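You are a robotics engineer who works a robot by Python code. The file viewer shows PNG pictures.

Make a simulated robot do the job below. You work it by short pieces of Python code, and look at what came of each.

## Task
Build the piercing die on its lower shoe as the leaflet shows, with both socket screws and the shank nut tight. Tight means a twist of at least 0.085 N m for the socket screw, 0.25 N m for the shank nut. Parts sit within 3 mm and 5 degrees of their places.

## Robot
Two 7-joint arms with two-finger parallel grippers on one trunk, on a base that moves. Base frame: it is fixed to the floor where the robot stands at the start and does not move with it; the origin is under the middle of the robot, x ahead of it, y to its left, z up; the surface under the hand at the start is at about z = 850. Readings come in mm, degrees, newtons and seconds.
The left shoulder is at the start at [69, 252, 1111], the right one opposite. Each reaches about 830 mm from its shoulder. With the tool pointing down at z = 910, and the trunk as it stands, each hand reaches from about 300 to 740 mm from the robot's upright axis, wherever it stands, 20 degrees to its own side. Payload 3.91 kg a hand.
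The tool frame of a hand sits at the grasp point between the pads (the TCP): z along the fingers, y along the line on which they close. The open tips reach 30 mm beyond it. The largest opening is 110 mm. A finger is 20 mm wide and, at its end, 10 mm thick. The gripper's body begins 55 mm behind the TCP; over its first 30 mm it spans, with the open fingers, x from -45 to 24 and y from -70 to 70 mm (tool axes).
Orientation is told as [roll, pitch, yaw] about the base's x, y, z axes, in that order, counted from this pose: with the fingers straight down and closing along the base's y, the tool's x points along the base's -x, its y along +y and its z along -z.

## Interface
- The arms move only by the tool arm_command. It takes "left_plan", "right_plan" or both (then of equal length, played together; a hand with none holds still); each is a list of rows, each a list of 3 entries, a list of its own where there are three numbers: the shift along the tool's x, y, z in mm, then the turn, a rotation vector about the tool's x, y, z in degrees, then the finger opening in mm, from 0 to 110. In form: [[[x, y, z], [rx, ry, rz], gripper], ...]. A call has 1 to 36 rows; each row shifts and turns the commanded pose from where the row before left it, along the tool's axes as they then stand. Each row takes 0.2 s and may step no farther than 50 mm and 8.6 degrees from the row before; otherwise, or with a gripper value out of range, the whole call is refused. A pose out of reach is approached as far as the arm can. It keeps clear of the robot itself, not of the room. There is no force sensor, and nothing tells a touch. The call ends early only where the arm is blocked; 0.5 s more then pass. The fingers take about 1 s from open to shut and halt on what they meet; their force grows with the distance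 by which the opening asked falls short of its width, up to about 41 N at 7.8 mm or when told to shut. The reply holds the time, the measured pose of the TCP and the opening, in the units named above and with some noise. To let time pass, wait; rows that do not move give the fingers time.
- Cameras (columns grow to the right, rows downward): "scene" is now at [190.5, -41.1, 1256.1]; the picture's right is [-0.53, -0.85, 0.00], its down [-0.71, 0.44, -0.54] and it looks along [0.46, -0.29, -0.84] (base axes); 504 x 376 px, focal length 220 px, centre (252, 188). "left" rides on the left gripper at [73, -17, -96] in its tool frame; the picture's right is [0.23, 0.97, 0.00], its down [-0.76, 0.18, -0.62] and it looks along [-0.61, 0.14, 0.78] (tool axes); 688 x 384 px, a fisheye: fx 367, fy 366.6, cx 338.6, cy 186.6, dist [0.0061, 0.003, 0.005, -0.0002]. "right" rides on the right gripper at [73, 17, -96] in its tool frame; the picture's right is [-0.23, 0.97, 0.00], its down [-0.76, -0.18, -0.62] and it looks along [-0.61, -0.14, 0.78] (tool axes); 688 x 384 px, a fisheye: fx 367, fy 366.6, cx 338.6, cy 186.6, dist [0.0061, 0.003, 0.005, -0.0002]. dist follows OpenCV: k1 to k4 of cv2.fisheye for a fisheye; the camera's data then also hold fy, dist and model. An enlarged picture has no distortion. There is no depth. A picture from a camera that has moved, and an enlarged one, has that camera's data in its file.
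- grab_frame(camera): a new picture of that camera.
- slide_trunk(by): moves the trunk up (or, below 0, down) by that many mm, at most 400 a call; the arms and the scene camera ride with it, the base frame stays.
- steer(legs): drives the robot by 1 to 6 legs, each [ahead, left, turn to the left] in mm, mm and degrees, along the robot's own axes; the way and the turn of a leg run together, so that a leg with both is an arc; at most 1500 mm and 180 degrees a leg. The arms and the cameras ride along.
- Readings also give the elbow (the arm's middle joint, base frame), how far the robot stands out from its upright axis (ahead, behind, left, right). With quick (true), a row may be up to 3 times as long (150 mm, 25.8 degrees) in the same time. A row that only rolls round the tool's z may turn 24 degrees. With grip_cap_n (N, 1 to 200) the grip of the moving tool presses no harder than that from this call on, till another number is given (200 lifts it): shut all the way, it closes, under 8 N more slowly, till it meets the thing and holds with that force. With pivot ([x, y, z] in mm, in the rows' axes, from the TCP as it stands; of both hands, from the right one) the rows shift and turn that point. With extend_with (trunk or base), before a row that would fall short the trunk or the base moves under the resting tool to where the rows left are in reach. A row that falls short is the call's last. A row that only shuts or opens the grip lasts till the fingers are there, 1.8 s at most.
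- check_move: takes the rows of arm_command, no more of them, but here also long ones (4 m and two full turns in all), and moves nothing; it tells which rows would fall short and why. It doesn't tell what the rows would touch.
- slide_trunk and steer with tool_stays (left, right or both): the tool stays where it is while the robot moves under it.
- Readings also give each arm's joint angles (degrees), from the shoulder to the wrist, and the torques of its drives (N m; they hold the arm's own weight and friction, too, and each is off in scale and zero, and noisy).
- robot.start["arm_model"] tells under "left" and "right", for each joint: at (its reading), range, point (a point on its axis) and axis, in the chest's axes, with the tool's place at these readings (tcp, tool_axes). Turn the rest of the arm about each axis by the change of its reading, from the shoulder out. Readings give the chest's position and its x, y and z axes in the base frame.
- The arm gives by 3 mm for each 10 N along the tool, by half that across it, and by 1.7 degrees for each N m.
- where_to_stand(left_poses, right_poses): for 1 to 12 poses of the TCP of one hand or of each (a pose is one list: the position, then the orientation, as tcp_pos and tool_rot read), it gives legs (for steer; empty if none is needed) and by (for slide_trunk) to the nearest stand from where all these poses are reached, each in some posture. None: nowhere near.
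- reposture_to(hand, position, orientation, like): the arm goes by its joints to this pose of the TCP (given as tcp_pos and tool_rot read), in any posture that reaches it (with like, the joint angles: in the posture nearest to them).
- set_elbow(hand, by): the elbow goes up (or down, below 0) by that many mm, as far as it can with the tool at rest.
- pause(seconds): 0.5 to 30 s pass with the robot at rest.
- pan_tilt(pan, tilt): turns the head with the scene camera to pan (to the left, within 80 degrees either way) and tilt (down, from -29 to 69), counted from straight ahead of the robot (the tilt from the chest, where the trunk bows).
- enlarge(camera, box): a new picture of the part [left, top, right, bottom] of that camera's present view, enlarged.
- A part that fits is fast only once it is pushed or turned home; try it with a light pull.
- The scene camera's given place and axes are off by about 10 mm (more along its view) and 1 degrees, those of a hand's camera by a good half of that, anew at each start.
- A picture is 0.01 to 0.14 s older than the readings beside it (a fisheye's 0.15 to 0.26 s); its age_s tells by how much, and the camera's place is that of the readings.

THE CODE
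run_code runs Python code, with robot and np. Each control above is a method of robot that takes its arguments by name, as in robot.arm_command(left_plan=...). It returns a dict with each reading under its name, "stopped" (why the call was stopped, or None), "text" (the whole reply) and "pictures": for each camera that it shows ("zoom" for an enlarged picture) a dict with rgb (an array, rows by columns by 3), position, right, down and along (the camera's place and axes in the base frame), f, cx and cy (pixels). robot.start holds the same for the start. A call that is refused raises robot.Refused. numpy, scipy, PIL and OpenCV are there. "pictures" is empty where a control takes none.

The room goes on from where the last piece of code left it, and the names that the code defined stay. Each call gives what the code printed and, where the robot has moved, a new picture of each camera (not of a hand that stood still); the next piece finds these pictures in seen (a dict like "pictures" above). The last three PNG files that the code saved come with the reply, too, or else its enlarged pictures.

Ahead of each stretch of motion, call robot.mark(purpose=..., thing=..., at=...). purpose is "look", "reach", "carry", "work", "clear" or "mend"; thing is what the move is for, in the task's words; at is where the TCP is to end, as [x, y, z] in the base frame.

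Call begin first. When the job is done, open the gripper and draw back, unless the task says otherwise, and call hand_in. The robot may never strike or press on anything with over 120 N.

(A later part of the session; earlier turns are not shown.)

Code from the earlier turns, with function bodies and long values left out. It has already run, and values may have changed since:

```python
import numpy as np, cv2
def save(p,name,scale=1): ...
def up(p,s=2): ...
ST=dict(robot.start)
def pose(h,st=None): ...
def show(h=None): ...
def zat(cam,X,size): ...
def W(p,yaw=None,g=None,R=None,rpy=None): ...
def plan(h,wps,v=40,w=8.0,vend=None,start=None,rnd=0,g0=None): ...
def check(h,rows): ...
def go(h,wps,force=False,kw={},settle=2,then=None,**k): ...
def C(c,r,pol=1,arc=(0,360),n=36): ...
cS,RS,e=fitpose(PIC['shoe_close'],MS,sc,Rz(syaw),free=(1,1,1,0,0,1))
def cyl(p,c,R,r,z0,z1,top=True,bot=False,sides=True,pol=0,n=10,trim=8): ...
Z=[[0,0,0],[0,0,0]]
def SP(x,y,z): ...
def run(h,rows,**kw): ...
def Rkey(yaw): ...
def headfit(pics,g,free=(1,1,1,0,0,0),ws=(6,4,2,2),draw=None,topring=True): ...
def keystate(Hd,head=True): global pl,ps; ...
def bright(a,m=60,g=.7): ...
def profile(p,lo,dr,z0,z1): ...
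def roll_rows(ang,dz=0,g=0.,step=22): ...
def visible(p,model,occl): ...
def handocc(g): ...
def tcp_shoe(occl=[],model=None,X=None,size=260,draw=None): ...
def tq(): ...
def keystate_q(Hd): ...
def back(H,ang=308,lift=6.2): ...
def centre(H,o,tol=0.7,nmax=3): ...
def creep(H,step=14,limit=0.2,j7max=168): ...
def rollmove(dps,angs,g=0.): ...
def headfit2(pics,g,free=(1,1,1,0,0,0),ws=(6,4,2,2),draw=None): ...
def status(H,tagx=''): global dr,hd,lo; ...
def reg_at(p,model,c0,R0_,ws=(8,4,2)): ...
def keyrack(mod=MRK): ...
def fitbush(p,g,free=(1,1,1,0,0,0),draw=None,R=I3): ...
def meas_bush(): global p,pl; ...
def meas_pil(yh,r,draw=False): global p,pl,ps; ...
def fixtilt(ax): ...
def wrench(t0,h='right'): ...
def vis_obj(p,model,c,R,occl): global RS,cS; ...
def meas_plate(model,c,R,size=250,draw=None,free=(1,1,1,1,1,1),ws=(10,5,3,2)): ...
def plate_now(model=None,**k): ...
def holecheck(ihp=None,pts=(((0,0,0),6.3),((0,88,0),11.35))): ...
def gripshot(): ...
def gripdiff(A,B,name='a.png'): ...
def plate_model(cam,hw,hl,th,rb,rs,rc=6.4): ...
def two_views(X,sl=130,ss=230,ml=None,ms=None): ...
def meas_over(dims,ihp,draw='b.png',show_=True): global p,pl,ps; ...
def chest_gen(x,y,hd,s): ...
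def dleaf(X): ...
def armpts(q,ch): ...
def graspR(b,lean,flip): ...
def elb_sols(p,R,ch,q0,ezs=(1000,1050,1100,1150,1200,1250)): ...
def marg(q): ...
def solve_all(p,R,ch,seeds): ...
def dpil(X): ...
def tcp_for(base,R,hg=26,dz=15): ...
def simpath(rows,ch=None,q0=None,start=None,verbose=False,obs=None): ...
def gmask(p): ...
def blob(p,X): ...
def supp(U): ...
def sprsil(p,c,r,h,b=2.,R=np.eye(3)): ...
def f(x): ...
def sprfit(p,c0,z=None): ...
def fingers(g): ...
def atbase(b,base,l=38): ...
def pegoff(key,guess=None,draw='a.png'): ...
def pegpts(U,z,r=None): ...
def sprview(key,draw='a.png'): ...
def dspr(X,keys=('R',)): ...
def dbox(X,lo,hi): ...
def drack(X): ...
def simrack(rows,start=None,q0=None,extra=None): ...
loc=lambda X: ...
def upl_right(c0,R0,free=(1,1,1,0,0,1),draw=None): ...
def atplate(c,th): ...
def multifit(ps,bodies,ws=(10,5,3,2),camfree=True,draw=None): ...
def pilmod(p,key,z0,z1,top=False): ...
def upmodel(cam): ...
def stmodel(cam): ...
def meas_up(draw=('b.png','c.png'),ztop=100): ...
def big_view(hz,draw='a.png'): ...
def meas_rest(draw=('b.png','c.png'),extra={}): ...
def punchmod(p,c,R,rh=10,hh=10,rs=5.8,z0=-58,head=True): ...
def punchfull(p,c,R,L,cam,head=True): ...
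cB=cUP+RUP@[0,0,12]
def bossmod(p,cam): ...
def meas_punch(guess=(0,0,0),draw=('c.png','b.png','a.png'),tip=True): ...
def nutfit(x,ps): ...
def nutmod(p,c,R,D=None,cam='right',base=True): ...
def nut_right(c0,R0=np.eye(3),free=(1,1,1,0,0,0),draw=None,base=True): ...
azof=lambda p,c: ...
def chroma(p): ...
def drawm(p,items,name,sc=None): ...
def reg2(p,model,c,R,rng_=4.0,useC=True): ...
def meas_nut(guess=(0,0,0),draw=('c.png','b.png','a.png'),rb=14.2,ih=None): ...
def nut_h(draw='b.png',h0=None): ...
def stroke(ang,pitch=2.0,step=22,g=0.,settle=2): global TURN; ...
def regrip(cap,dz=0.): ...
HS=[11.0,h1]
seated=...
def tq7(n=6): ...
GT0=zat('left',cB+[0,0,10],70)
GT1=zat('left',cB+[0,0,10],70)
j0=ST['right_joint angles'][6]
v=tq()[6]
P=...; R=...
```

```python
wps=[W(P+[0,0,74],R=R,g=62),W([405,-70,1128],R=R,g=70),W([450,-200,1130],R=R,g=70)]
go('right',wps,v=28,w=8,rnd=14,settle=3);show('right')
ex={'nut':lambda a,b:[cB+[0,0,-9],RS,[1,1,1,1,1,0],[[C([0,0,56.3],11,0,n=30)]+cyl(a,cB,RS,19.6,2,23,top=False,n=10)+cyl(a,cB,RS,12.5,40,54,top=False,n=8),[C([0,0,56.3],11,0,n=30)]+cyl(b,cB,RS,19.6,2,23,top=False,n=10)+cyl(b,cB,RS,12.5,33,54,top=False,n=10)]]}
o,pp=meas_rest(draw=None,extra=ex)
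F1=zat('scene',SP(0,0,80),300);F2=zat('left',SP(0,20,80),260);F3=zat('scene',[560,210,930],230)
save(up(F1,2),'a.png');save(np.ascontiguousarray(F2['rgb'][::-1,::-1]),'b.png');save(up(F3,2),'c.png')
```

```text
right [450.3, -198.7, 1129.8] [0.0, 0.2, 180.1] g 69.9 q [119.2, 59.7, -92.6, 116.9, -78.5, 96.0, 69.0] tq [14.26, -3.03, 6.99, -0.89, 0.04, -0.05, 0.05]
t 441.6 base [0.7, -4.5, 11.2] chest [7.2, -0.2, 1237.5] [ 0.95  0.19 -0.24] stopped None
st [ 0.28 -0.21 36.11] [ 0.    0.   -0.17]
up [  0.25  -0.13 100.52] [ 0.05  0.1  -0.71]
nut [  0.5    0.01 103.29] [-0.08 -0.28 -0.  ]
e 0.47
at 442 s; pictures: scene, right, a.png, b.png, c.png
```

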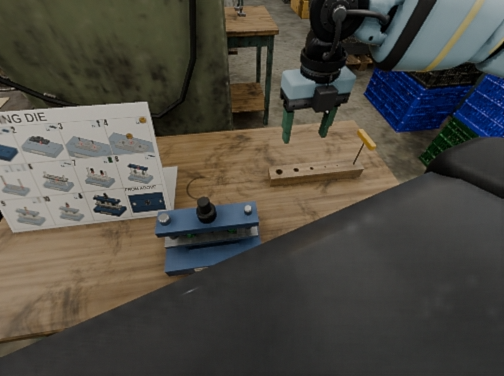

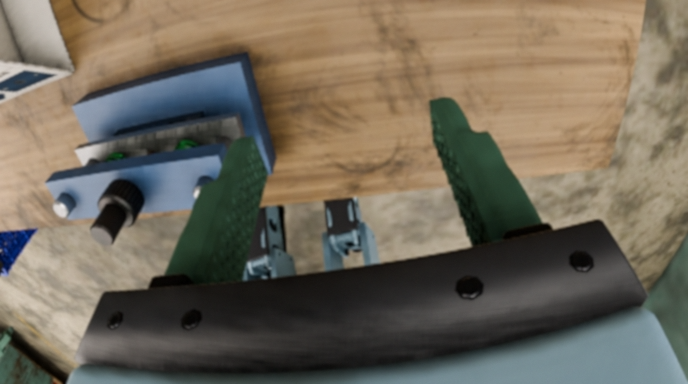

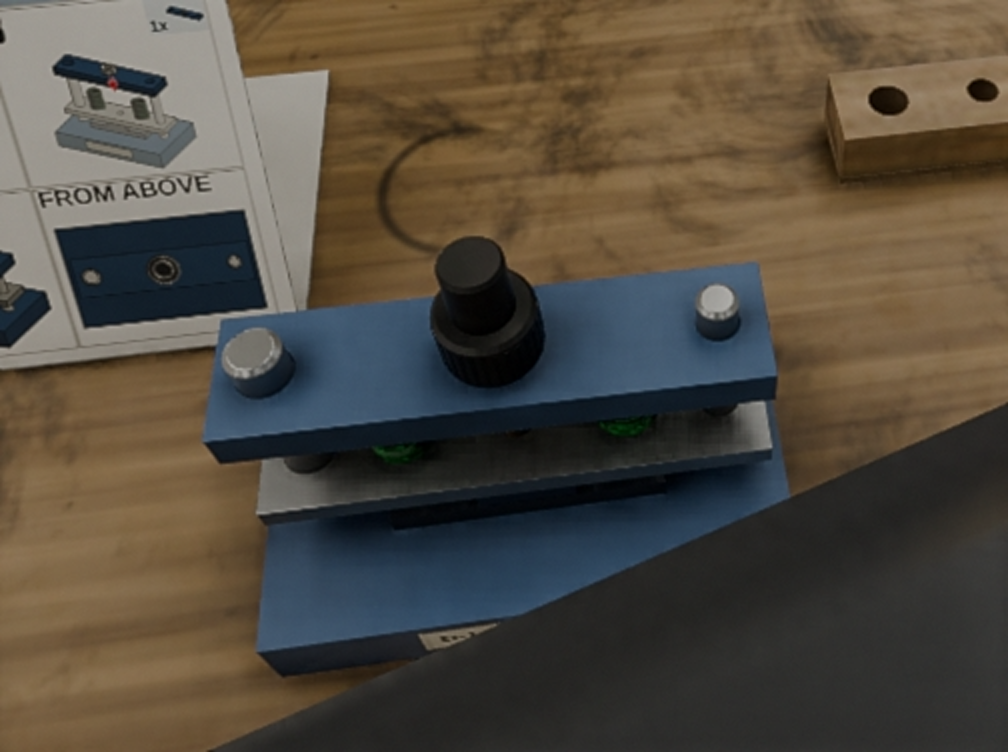

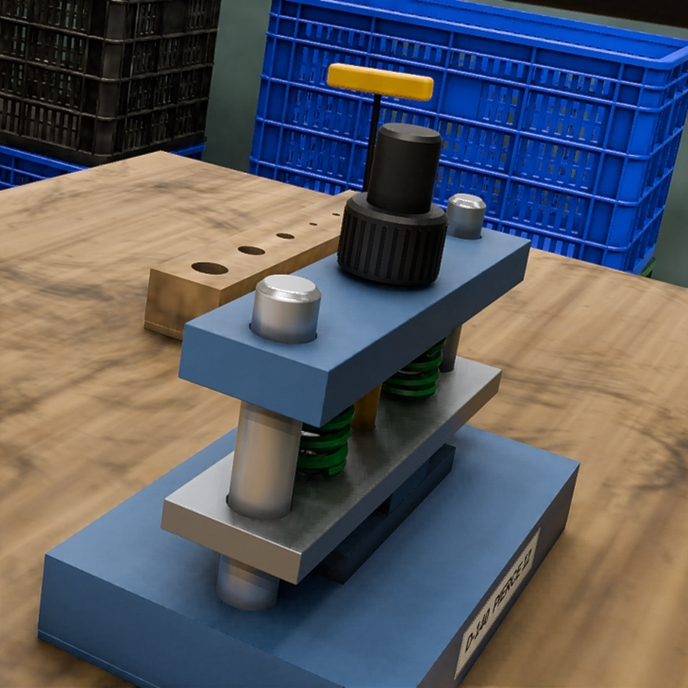

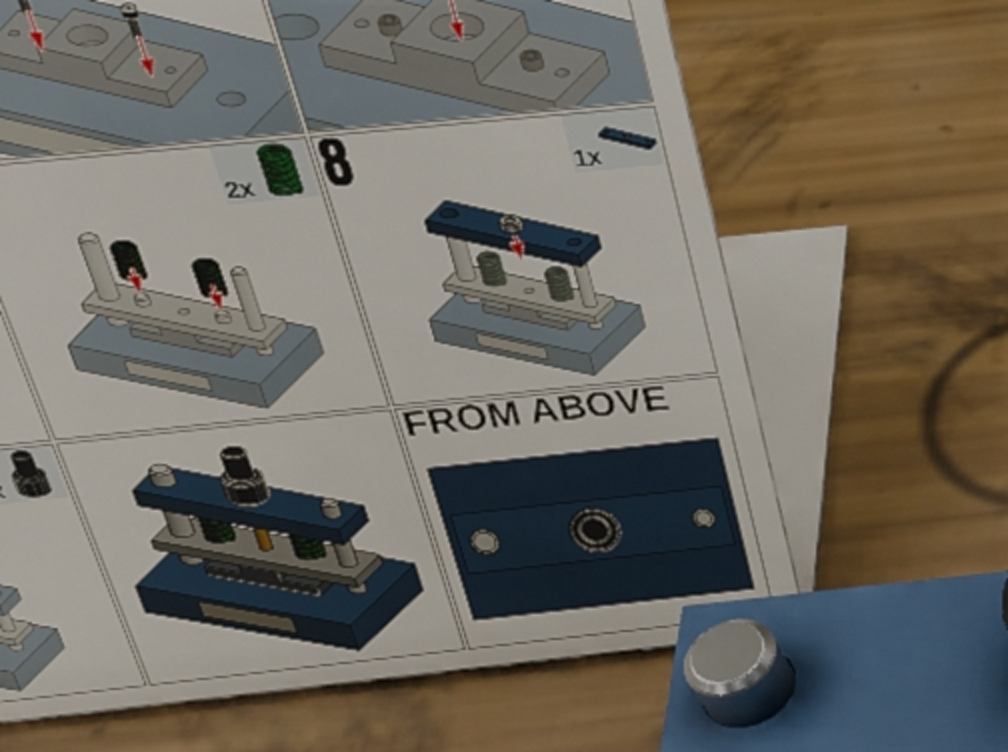

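Request:
hand_in()

```text
Handed in.
```

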